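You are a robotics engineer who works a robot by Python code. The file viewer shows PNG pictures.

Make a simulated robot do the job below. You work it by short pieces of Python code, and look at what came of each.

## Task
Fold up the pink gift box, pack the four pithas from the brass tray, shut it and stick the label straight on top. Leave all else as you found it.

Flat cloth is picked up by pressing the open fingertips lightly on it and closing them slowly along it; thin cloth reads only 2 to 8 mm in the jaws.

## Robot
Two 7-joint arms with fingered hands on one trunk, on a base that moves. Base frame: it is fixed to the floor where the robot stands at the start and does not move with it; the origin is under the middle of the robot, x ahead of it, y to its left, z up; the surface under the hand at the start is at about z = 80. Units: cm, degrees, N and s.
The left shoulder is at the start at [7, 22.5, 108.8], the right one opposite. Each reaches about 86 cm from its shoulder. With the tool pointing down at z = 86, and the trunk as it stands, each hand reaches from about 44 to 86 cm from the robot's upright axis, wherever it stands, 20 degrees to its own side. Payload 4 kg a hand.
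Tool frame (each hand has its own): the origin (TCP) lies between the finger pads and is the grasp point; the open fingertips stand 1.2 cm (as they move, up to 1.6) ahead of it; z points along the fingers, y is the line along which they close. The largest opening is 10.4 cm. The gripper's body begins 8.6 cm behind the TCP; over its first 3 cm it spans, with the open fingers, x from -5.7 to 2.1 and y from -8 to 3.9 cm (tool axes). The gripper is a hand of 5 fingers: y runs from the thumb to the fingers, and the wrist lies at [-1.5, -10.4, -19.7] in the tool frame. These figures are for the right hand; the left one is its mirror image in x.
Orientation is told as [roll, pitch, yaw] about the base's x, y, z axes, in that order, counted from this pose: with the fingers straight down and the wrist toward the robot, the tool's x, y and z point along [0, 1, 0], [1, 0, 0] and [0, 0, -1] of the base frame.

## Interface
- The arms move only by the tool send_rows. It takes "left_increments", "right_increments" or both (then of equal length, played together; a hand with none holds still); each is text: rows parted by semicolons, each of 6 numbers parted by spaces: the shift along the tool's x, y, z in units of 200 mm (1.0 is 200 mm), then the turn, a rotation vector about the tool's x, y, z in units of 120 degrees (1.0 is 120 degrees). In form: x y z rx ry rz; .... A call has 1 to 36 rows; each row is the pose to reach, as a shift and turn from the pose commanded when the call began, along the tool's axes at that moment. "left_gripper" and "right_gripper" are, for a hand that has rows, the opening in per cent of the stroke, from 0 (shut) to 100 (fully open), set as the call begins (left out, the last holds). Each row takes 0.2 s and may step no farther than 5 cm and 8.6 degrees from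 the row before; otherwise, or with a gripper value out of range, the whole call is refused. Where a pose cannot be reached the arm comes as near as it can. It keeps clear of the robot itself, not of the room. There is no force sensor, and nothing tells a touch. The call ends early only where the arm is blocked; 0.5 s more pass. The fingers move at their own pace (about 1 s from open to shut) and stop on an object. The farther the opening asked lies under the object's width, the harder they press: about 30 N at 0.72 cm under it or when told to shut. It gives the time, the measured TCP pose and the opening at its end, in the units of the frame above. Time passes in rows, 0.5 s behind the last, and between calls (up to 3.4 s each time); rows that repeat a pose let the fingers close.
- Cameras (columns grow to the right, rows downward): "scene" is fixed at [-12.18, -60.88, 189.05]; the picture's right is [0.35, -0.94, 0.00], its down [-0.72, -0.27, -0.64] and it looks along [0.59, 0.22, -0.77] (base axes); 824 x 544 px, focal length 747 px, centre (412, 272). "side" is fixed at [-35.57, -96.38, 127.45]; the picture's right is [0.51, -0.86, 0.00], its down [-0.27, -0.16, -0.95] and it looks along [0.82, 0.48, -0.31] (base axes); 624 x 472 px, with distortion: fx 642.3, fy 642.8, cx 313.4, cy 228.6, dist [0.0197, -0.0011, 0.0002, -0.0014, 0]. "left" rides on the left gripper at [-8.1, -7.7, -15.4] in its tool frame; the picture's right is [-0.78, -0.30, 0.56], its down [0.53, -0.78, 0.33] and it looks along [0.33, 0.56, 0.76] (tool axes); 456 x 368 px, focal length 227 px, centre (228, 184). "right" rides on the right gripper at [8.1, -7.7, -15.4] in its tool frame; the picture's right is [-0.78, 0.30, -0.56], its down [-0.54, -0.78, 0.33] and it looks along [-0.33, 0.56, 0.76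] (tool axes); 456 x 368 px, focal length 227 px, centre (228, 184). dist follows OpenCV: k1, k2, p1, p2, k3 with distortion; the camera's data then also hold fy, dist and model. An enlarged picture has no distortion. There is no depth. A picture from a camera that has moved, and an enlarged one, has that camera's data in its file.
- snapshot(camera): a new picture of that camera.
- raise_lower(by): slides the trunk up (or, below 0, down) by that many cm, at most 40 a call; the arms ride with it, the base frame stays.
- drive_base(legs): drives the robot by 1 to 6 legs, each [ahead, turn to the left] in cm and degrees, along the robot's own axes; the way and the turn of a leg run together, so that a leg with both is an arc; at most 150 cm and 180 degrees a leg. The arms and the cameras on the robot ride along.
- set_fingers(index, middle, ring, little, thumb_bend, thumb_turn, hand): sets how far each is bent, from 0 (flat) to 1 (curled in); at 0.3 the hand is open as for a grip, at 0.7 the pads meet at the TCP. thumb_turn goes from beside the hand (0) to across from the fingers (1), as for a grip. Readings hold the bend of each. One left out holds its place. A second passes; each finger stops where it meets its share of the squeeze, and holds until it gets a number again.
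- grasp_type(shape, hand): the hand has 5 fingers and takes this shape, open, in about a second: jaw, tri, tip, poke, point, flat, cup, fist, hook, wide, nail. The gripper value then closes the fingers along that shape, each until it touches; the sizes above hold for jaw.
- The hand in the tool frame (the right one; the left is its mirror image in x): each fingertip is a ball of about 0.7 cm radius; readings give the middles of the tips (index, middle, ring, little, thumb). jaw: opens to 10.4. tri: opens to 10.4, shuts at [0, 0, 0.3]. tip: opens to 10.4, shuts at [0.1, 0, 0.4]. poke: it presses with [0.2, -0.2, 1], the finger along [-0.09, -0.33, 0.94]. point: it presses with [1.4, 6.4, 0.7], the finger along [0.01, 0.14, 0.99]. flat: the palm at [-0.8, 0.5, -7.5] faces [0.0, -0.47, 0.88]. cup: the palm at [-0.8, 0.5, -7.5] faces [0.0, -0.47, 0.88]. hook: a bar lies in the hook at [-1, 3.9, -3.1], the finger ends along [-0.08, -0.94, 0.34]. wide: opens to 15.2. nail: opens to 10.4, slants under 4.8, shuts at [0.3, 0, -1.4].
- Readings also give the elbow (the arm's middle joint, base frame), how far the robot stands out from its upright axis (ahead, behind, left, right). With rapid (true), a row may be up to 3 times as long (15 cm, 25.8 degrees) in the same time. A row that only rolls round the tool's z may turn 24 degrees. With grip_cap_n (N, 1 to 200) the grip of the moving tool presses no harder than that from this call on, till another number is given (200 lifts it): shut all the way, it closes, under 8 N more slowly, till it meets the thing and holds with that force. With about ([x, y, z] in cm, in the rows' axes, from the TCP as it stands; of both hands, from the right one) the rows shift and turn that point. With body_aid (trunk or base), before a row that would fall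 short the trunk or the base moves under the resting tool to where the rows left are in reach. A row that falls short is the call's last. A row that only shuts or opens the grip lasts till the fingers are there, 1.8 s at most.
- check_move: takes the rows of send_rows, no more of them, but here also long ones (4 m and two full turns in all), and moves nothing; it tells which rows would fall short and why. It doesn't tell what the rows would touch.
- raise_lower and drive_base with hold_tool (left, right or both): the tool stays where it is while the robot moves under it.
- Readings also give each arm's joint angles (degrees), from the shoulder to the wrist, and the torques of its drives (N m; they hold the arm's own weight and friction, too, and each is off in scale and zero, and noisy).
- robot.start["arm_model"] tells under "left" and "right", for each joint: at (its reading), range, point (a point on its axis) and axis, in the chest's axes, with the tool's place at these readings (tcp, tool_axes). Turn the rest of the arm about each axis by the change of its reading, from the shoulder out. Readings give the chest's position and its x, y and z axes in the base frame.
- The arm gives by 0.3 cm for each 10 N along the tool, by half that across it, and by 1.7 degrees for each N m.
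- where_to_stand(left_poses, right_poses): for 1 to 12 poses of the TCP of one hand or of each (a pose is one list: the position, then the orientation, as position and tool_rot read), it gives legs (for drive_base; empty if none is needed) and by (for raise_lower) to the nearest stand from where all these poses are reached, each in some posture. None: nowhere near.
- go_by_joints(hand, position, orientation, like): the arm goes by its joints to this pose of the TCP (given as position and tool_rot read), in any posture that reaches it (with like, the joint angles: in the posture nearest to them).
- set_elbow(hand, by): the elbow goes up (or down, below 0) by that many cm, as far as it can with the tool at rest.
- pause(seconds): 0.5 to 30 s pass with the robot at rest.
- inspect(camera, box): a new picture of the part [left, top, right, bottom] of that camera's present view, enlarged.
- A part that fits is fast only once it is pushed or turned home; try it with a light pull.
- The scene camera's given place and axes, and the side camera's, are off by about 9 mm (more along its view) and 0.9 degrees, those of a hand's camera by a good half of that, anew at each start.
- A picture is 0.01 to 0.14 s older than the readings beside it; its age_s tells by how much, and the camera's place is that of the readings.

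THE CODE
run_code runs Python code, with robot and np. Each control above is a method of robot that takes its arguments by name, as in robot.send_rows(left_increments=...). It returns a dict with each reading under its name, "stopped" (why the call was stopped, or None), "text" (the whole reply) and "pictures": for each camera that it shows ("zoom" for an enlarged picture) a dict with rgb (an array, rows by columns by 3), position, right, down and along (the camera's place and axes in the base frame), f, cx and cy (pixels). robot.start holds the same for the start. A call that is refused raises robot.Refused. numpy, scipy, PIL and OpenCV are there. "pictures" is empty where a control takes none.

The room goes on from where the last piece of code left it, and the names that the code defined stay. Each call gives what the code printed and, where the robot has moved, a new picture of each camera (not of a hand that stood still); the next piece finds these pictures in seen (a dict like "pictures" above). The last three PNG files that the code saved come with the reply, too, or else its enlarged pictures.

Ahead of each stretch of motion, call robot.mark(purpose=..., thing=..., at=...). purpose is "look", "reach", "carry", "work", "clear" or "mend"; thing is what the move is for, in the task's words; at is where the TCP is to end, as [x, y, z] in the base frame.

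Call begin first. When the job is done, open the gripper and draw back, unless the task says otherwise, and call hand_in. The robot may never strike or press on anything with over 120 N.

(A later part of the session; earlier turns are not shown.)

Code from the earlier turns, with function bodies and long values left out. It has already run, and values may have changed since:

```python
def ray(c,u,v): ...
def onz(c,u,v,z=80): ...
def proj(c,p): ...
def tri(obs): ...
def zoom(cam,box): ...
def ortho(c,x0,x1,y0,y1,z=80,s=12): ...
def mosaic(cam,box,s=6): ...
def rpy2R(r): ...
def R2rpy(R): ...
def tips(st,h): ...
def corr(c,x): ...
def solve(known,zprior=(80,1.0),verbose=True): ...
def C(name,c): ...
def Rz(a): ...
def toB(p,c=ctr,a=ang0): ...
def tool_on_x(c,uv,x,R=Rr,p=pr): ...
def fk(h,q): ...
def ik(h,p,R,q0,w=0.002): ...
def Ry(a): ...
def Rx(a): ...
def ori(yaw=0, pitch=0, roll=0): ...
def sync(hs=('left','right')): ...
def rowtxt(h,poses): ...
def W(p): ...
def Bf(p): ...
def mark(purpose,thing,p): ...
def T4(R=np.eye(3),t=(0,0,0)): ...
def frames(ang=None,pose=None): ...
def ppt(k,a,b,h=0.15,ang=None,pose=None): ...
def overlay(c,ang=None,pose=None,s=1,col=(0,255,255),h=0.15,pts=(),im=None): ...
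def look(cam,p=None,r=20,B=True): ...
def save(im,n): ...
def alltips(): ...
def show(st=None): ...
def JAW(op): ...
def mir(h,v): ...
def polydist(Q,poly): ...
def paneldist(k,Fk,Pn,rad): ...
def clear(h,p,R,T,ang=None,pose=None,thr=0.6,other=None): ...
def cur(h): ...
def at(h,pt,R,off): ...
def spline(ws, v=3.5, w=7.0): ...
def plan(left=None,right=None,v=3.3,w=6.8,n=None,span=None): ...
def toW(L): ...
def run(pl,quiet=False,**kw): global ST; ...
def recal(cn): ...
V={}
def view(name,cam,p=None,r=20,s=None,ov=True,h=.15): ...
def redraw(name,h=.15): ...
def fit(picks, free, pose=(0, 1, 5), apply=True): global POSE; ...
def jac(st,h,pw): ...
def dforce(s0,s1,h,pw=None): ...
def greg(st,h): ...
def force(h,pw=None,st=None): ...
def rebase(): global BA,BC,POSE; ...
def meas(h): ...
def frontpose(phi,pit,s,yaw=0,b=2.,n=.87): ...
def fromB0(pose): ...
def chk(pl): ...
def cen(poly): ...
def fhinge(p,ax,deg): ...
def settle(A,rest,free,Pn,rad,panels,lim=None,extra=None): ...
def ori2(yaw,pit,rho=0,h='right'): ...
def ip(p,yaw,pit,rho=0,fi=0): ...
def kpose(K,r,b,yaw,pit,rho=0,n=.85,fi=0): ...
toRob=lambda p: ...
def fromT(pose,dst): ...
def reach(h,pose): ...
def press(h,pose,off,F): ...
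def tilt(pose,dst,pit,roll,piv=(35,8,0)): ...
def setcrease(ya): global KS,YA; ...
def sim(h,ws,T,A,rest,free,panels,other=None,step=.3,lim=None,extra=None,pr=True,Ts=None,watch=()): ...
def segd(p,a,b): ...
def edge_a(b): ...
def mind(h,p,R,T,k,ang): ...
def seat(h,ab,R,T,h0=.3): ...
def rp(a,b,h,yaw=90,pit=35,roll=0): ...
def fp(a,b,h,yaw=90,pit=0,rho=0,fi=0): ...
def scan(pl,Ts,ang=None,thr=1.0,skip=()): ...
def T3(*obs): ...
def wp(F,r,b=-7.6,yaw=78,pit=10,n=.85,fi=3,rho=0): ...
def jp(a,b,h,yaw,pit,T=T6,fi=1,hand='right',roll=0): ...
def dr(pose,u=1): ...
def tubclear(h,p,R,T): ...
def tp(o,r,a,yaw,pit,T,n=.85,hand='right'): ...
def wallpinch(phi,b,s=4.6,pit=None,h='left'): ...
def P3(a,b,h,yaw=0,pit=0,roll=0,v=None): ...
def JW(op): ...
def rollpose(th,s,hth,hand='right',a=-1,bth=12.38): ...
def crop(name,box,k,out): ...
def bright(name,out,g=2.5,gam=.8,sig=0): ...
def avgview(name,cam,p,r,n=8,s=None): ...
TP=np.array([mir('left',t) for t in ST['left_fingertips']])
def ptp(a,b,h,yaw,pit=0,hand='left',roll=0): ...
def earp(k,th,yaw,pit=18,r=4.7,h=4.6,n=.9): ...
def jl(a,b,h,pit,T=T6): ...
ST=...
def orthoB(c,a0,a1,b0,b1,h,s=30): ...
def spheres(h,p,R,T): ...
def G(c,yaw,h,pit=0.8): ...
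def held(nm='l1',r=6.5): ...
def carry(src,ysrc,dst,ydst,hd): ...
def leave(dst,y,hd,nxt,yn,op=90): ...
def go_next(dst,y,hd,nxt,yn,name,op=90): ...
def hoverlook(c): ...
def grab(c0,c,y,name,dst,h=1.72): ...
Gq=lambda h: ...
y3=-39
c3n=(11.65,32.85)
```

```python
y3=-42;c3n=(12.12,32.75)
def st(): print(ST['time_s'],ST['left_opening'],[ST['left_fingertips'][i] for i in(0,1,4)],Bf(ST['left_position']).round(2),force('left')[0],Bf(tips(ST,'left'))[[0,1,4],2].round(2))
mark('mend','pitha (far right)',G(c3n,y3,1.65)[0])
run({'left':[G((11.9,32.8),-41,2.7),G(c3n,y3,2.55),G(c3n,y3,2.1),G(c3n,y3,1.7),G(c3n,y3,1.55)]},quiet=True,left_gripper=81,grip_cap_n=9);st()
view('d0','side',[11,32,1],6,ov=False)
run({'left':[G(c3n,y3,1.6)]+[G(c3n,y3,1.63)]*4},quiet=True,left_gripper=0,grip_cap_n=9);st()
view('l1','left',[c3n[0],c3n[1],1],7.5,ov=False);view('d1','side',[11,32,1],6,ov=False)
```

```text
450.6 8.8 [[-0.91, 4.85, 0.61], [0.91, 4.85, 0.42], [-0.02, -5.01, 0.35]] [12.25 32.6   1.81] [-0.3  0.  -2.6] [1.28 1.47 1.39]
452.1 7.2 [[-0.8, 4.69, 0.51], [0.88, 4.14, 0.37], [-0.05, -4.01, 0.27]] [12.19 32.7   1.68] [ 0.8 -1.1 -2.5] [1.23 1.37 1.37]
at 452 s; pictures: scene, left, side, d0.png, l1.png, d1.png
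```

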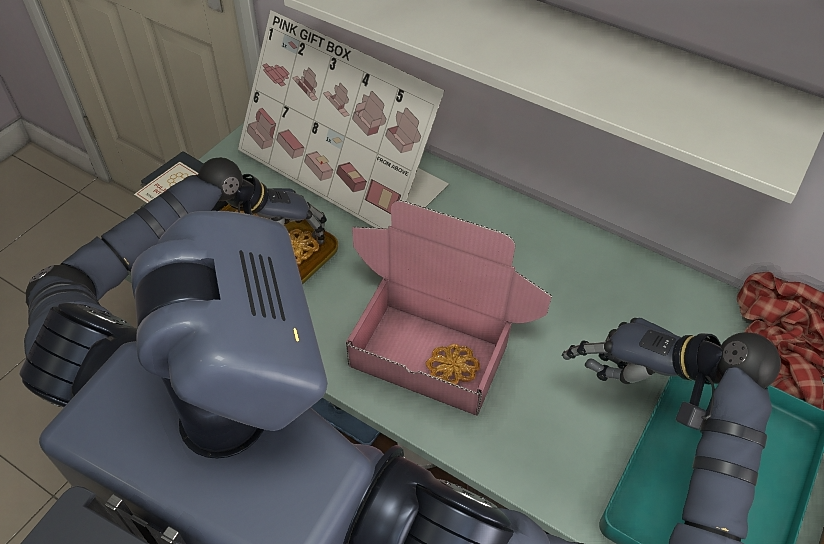

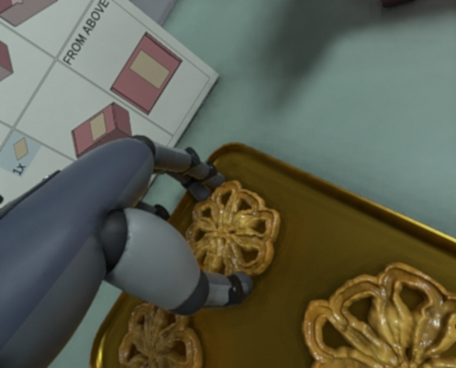

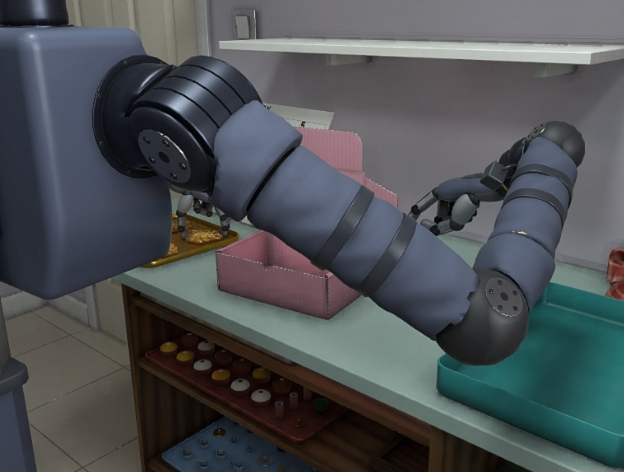

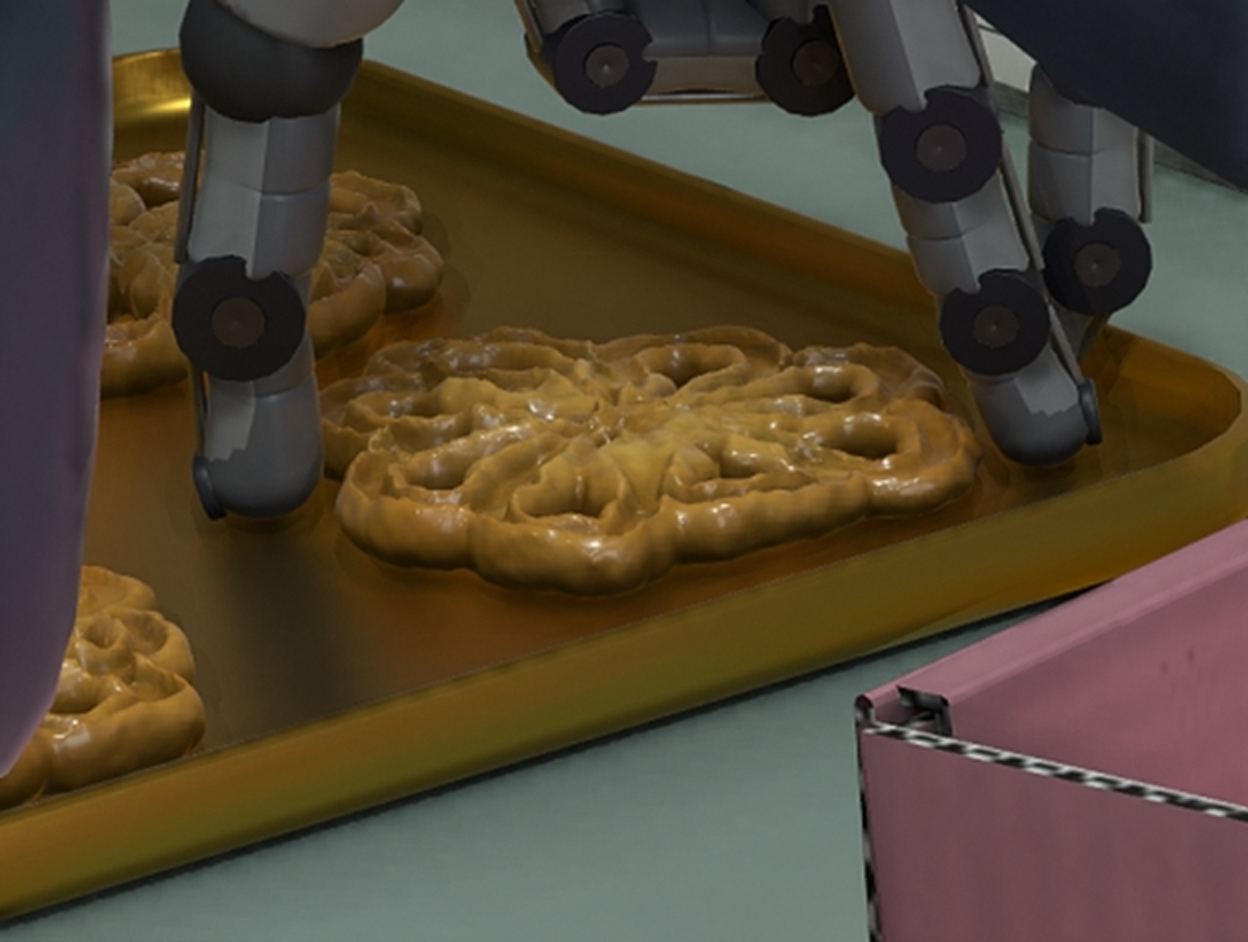

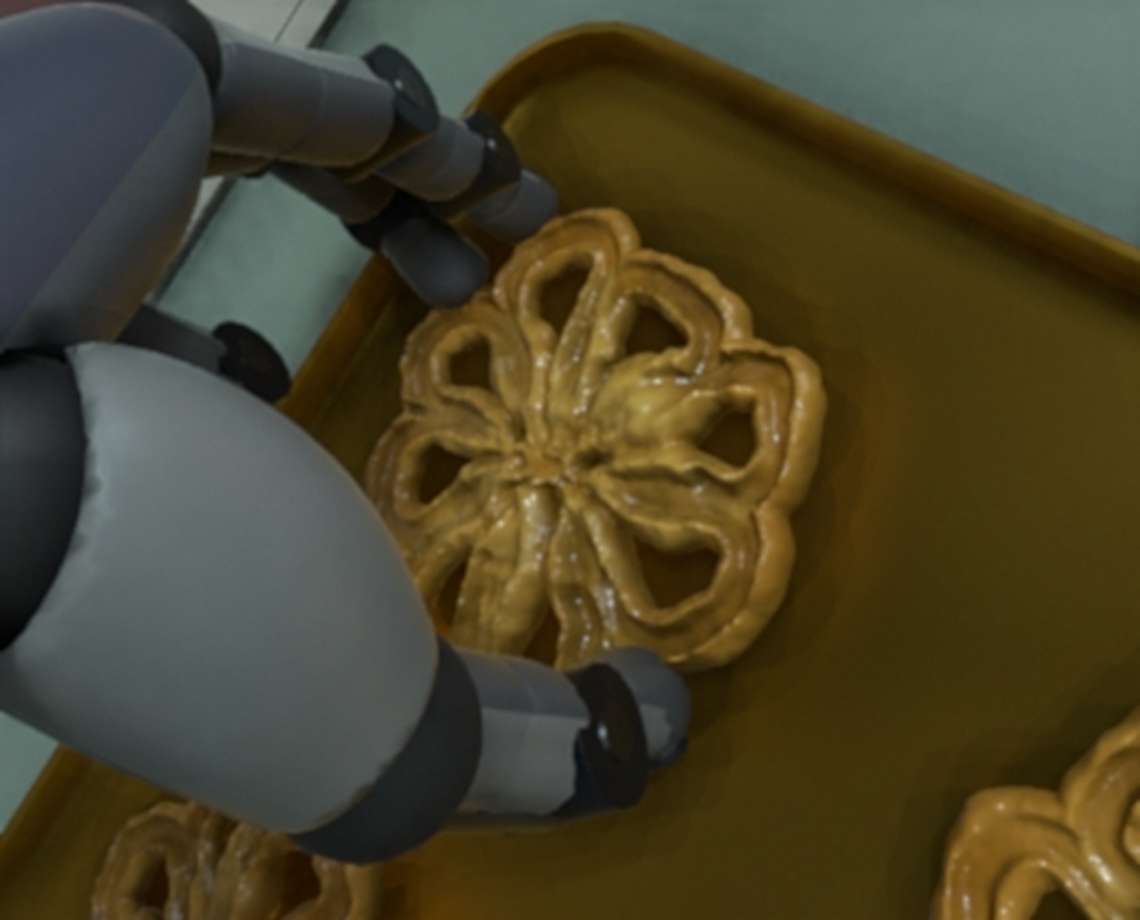

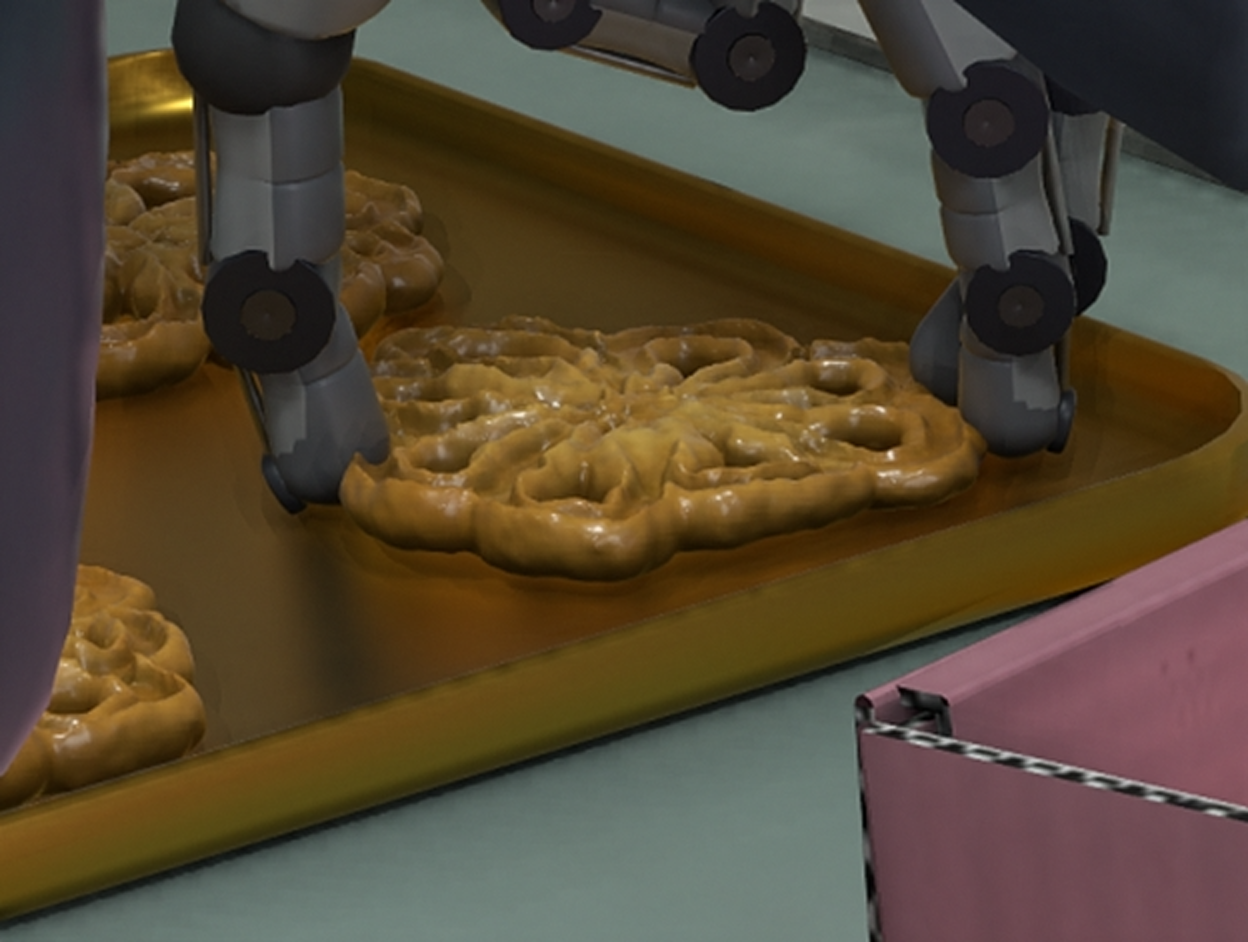

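```python
mark('carry','pitha (far right) to the gift box',[0.2,5.0,1.7])
run({'left':[G(c3n,y3,1.95),G(c3n,y3,2.5),G(c3n,y3,3.3)]},quiet=True);st()
view('l1','left',[c3n[0],c3n[1],2.5],7.5,ov=False);held();view('d1','side',[11,32,2],6,ov=False)
```

```text
453.1 6.24 [[-0.8, 4.0, 0.52], [0.91, 3.93, 0.41], [-0.01, -3.57, 0.28]] [12.06 32.78  3.16] [-0.9  0.1  0.9] [2.71 2.82 2.82]
at 453 s; pictures: scene, left, side, l1.png, held.png, d1.png
```

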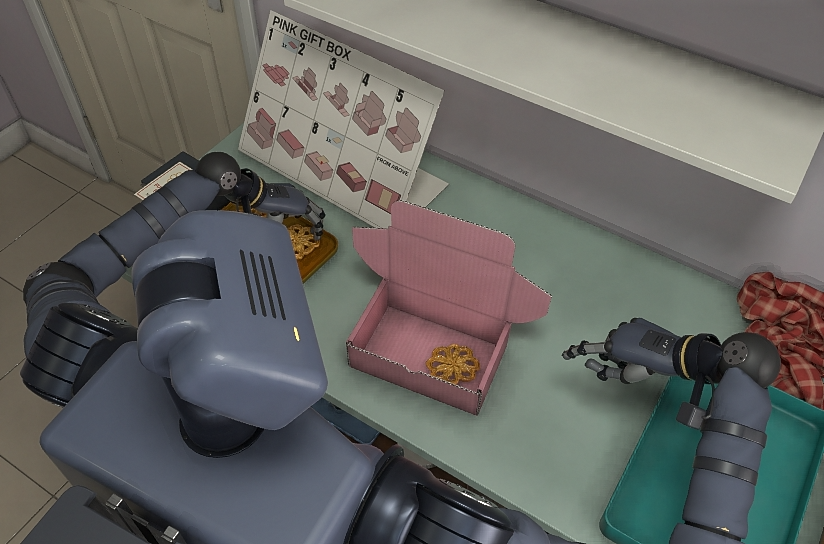

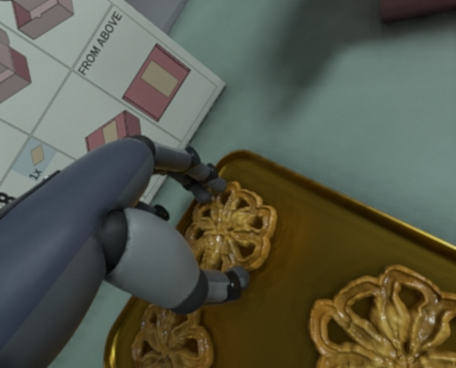

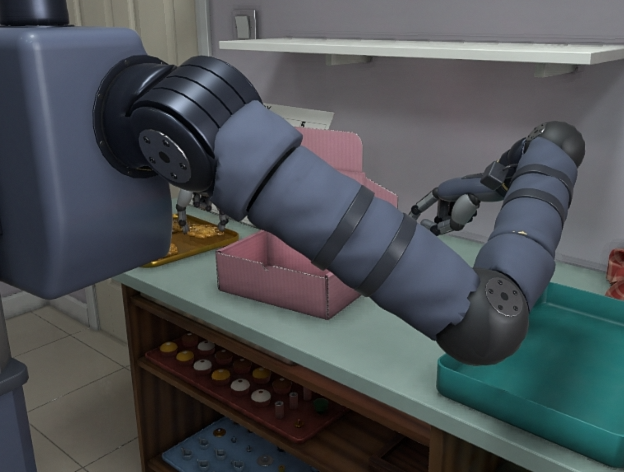

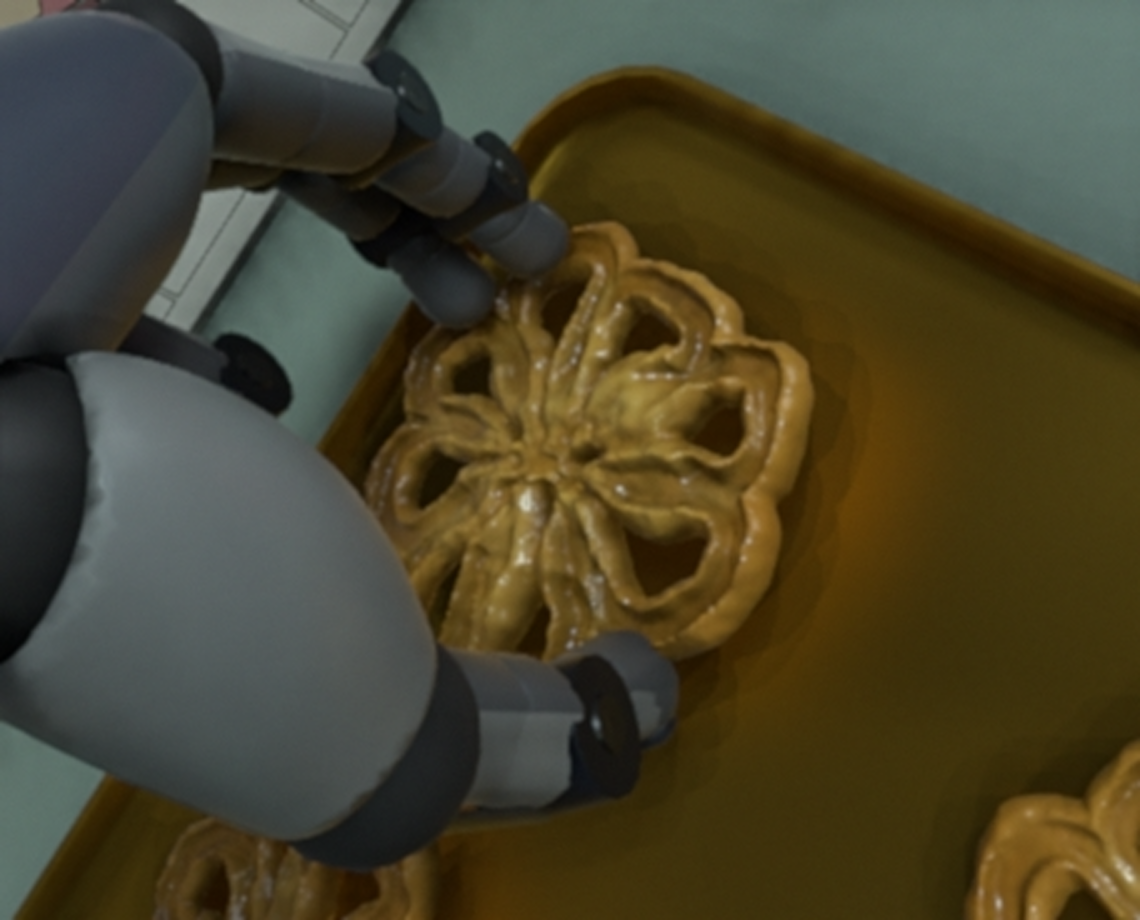

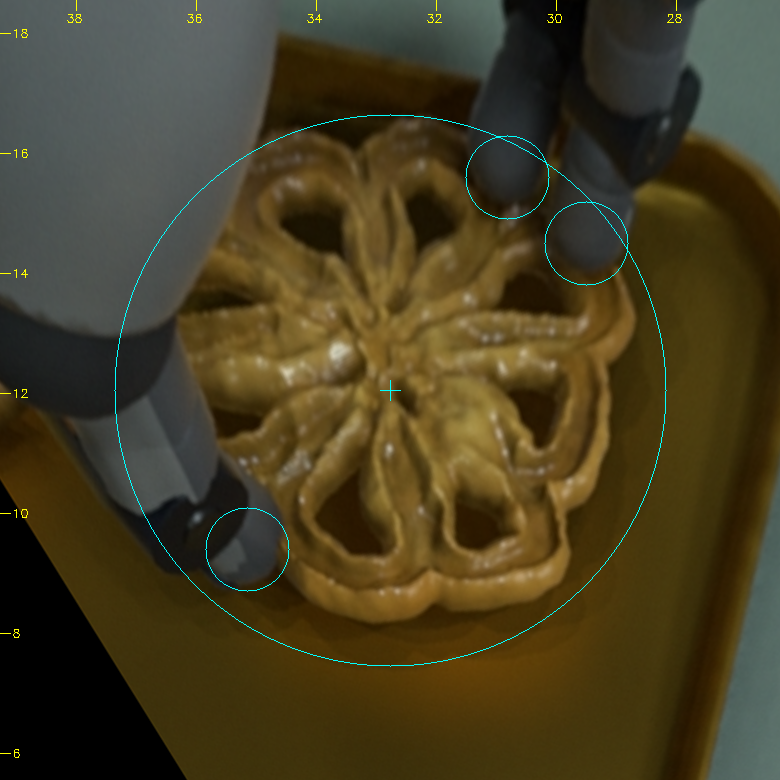

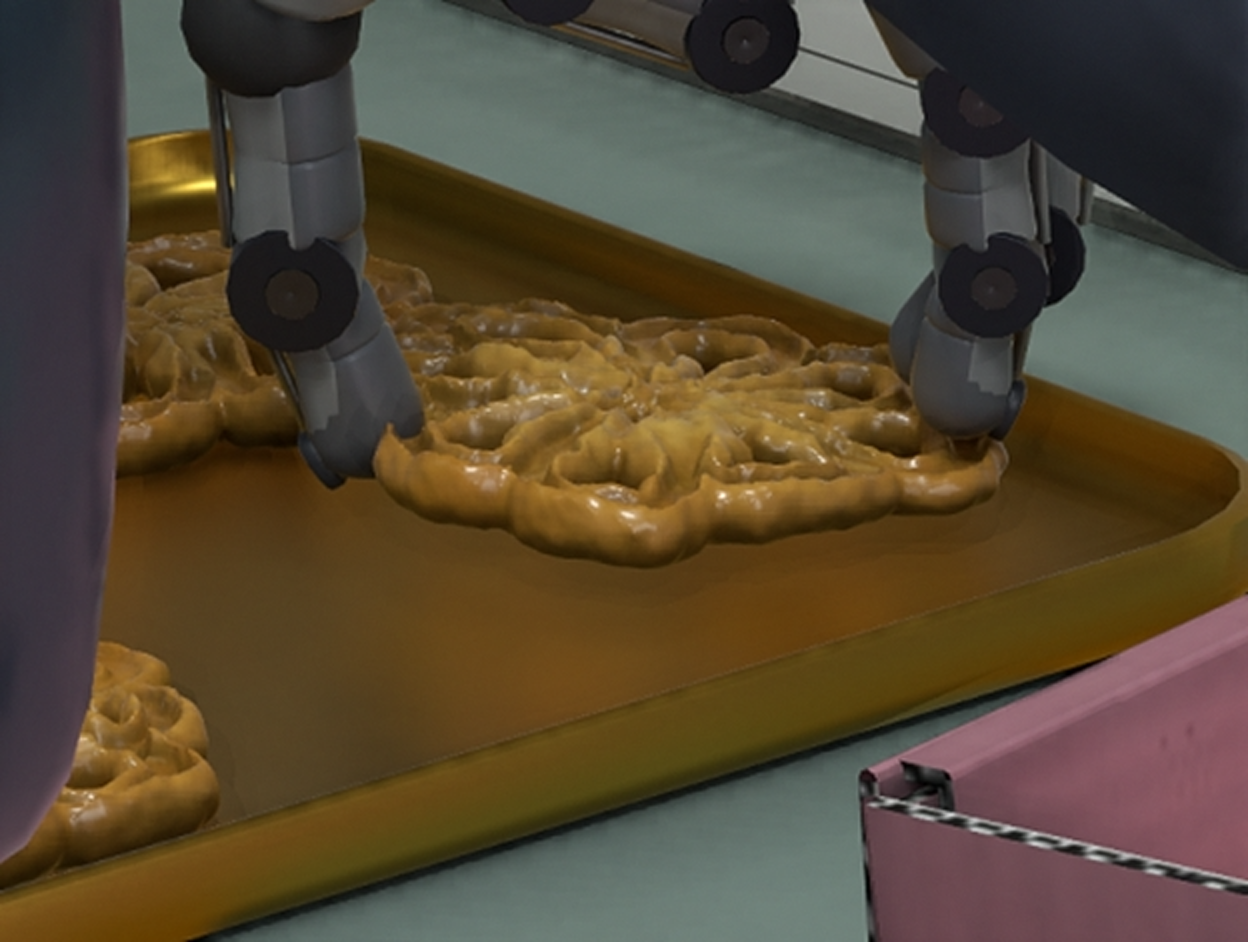

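```python
a0=V['d1'][0]['rgb'].copy()
ST=robot.pause(seconds=1.5);st()
view('l1','left',[c3n[0],c3n[1],2.5],7.5,ov=False);view('d1','side',[11,32,2],6,ov=False)
```

```text
454.6 6.19 [[-0.84, 3.74, 0.51], [0.92, 4.05, 0.5], [-0.01, -3.57, 0.28]] [12.06 32.81  3.13] [-0.2  0.   0.5] [2.69 2.71 2.79]
at 455 s; pictures: scene, side, l1.png, d1.png
```

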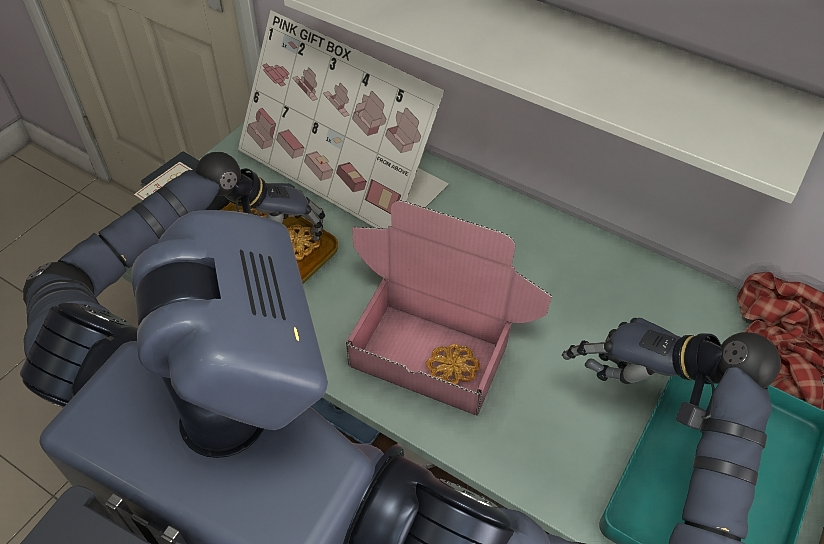

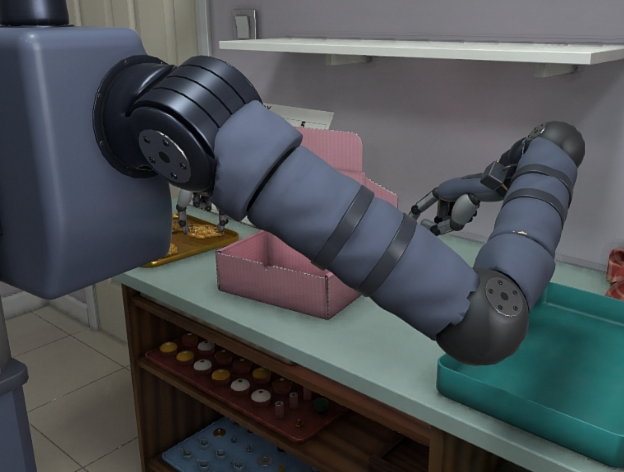

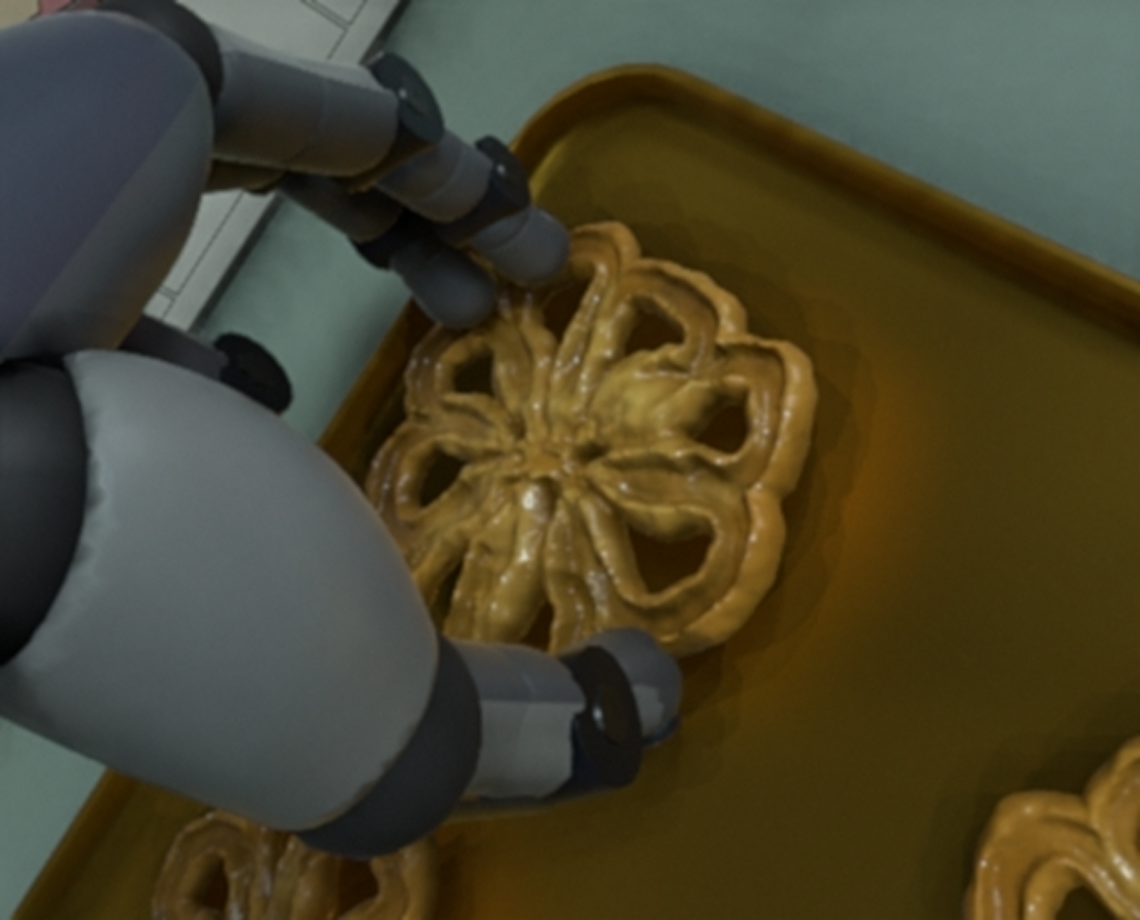

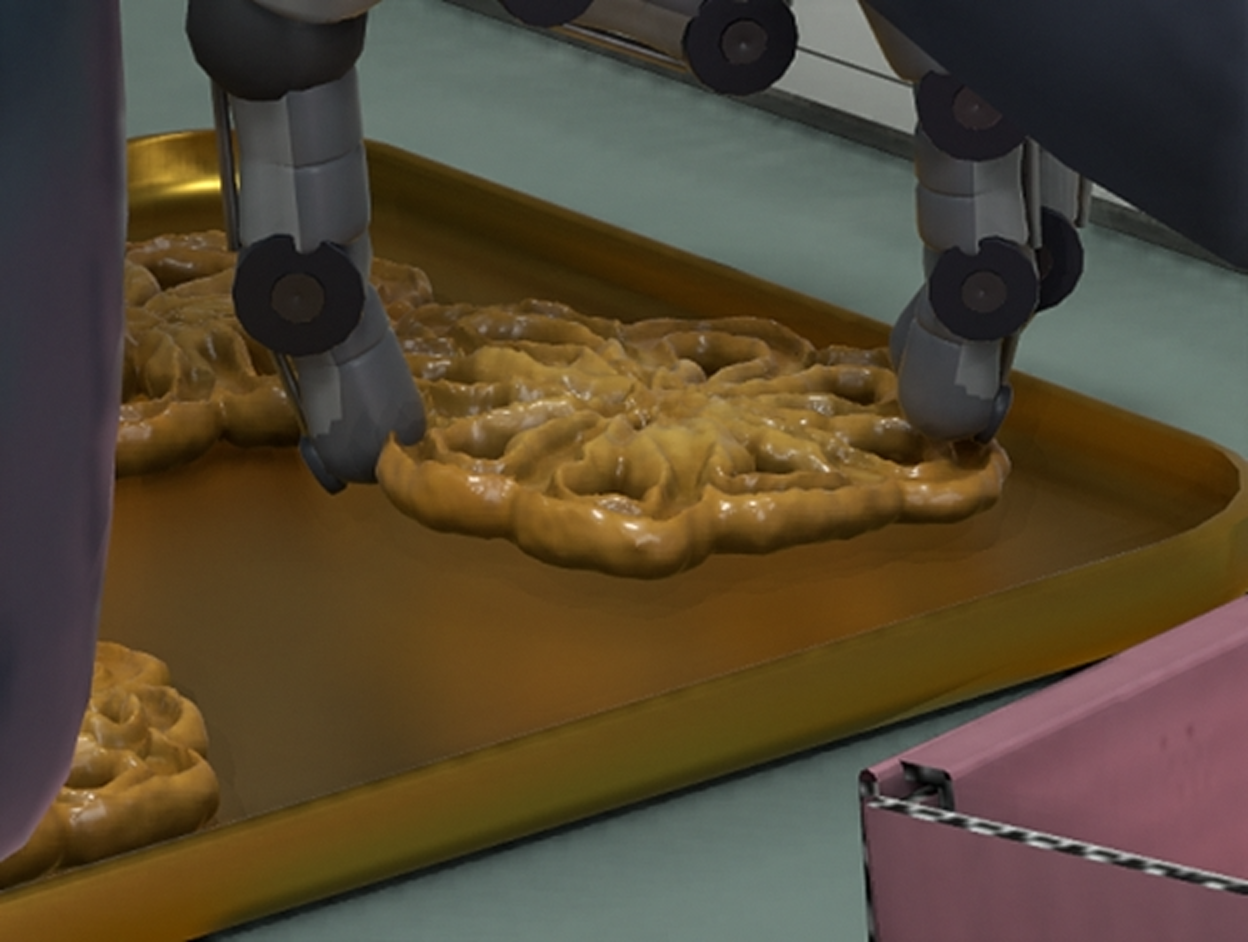

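```python
M1=G((1.5,19.5),-40,4.3)
pl=plan(left=[G((10.5,31.0),-42,4.1),G((5.5,25),-41,4.3),M1],v=2.4)
TG=np.array([mir('left',t) for t in ST['left_fingertips']]);scan(pl,{'left':TG,'right':TP},thr=1.5,skip=('base','table'))
if chk(pl):
    mark('carry','pitha (far right) to the gift box',[0.2,4.8,1.7])
    run(pl,quiet=True);st()
    p=meas('left')[0];view('l1','left',p+[0,0,-.7],7.5,ov=False);held();view('d1','side',p+[-1,-.8,-1.2],6,ov=False)
```

```text
9 rows: ok
456.7 6.2 [[-0.84, 3.74, 0.51], [0.92, 4.05, 0.5], [-0.12, -3.55, 0.26]] [ 1.46 19.39  4.25] [-1.3  0.4  1.7] [3.8  3.81 3.95]
at 457 s; pictures: scene, left, side, l1.png, held.png, d1.png
```

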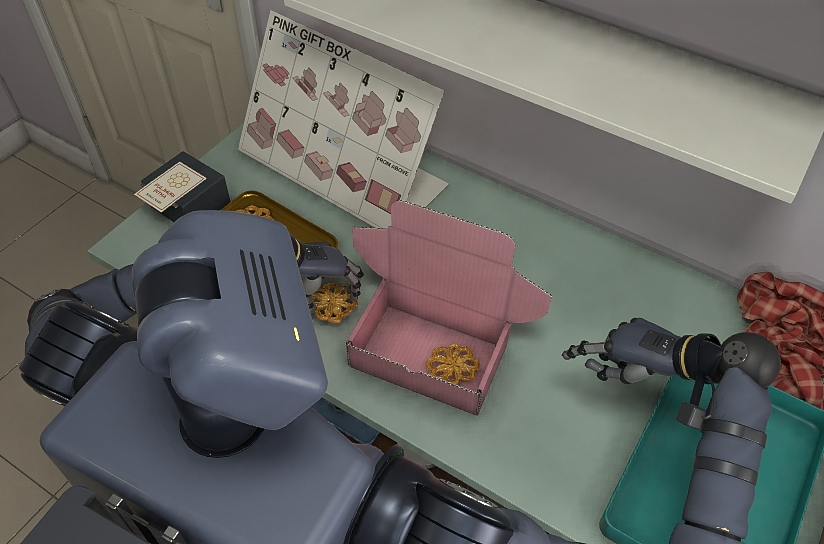

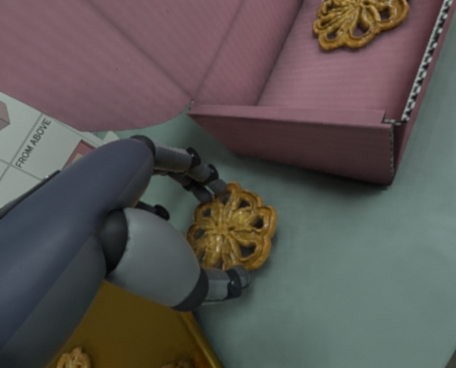

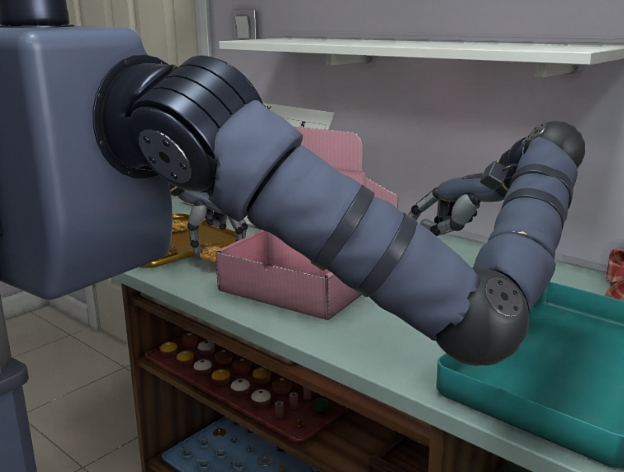

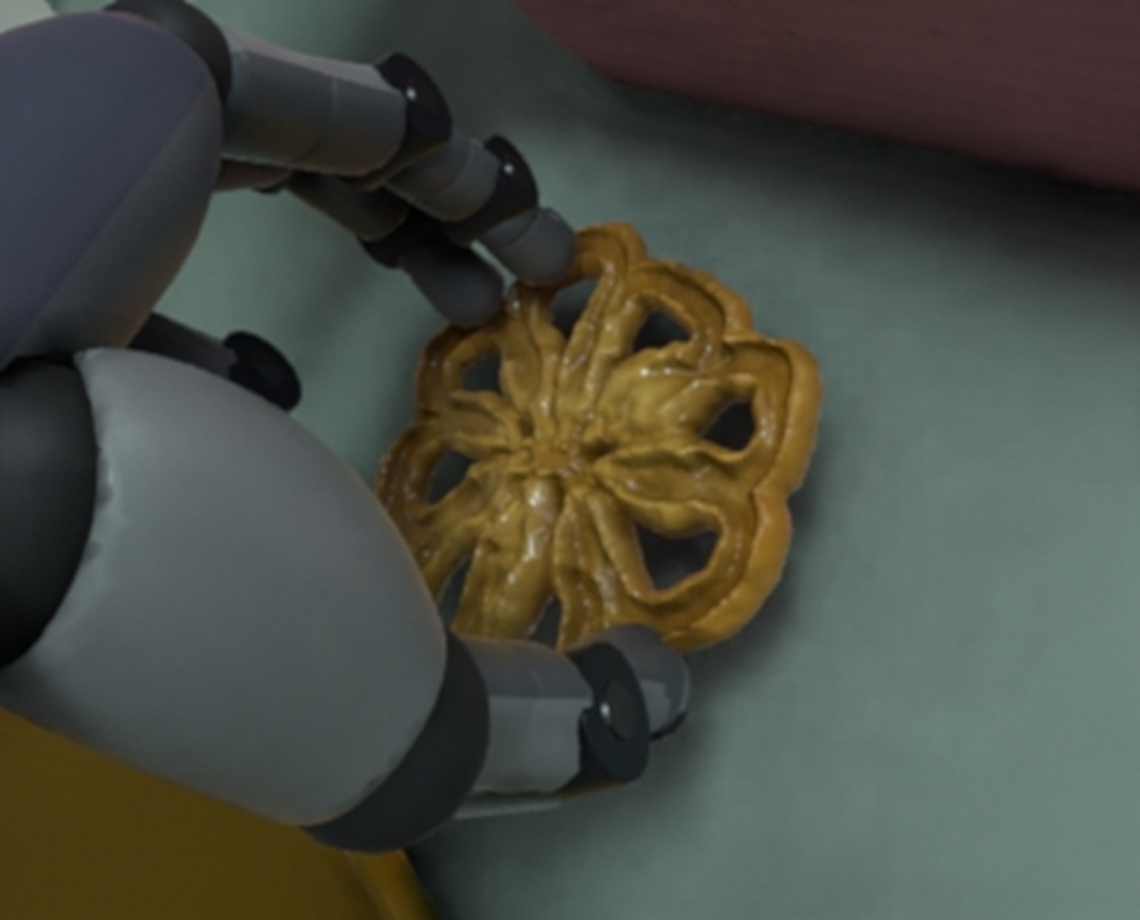

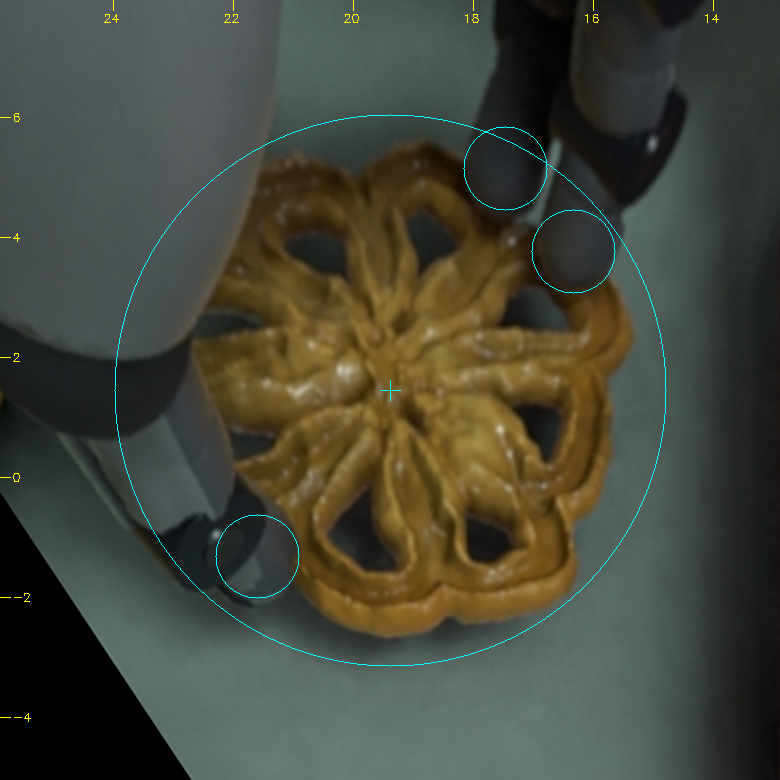

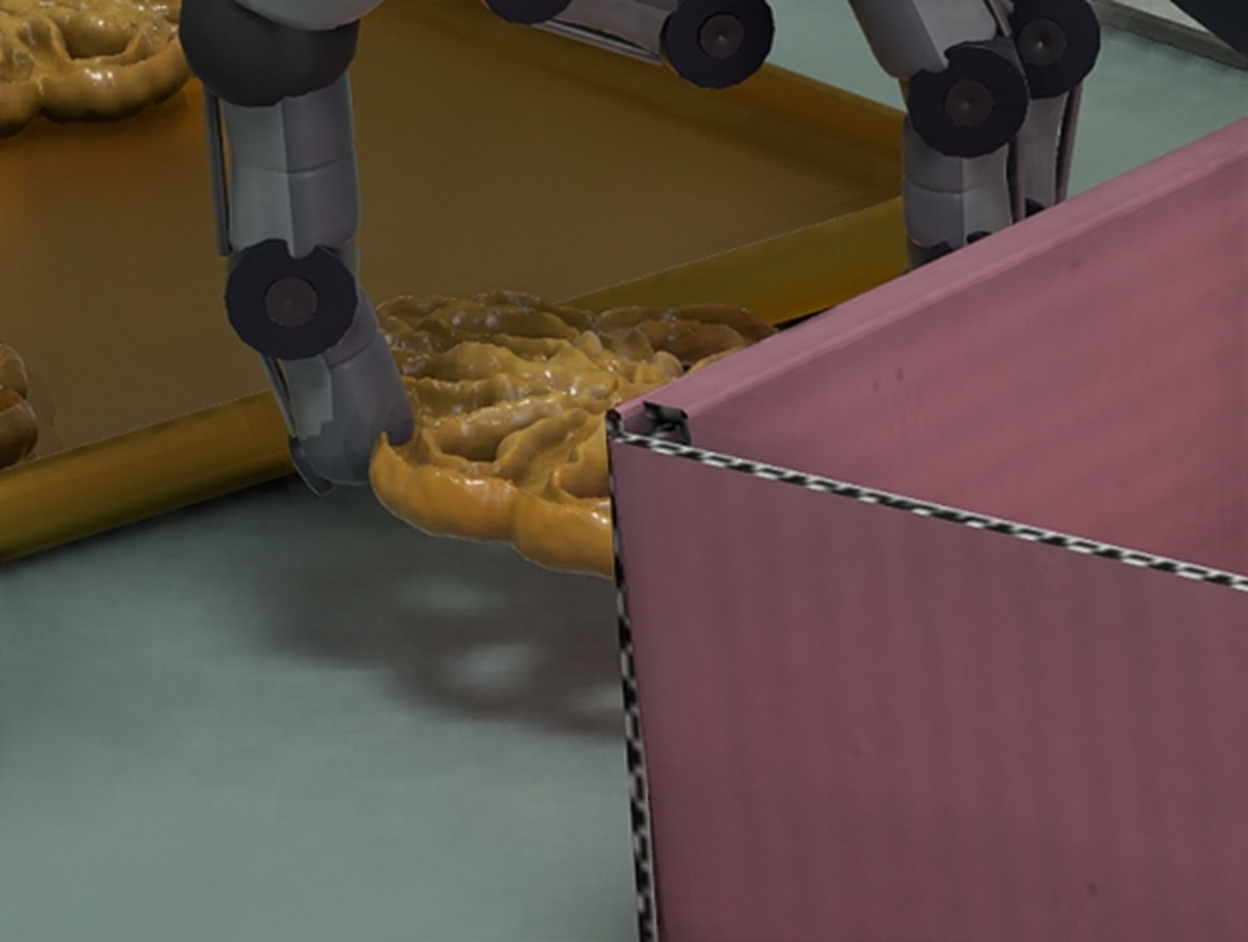

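```python
d2=(-0.1,4.55);yd=-38
ws=[G((0.6,18.8),-40,8.0,1),G((-.2,16.2),-39,11.0,1.5),G((-.5,11),yd,11.5,2),G((-.4,6.2),yd,9.9,2.4),G((-.2,4.7),yd,6.2,2.6),G(d2,yd,3.0,2.6)+(2.0,),G(d2,yd,1.8,2.6)+(1.0,)]
pl=plan(left=ws,v=2.8);scan(pl,{'left':TG,'right':TP},thr=0.9,skip=('base','table'))
print([(round(x[0][1],1),round(x[0][2],1)) for x in pl['left']])
if chk(pl):
    mark('carry','pitha (far right) to the gift box',ws[-1][0])
    run(pl,quiet=True);st()
    view('l1','left',[0,4,1],9,ov=False);view('s1','scene',[0,0,3],11,ov=False)
```

```text
[(np.float64(19.4), np.float64(5.8)), (np.float64(18.7), np.float64(8.3)), (np.float64(17.0), np.float64(10.6)), (np.float64(14.7), np.float64(11.3)), (np.float64(11.8), np.float64(11.5)), (np.float64(9.0), np.float64(11.2)), (np.float64(6.5), np.float64(10.1)), (np.float64(5.1), np.float64(8.0)), (np.float64(4.6), np.float64(5.4)), (np.float64(4.6), np.float64(3.4)), (np.float64(4.6), np.float64(2.2)), (np.float64(4.6), np.float64(1.8))]
12 rows: ok
459.4 6.17 [[-0.84, 3.74, 0.51], [0.89, 3.91, 0.51], [-0.12, -3.55, 0.26]] [-0.04  4.51  2.24] [-1.4  0.9 -3.4] [1.94 1.94 1.79]
at 459 s; pictures: scene, left, side, l1.png, s1.png
```

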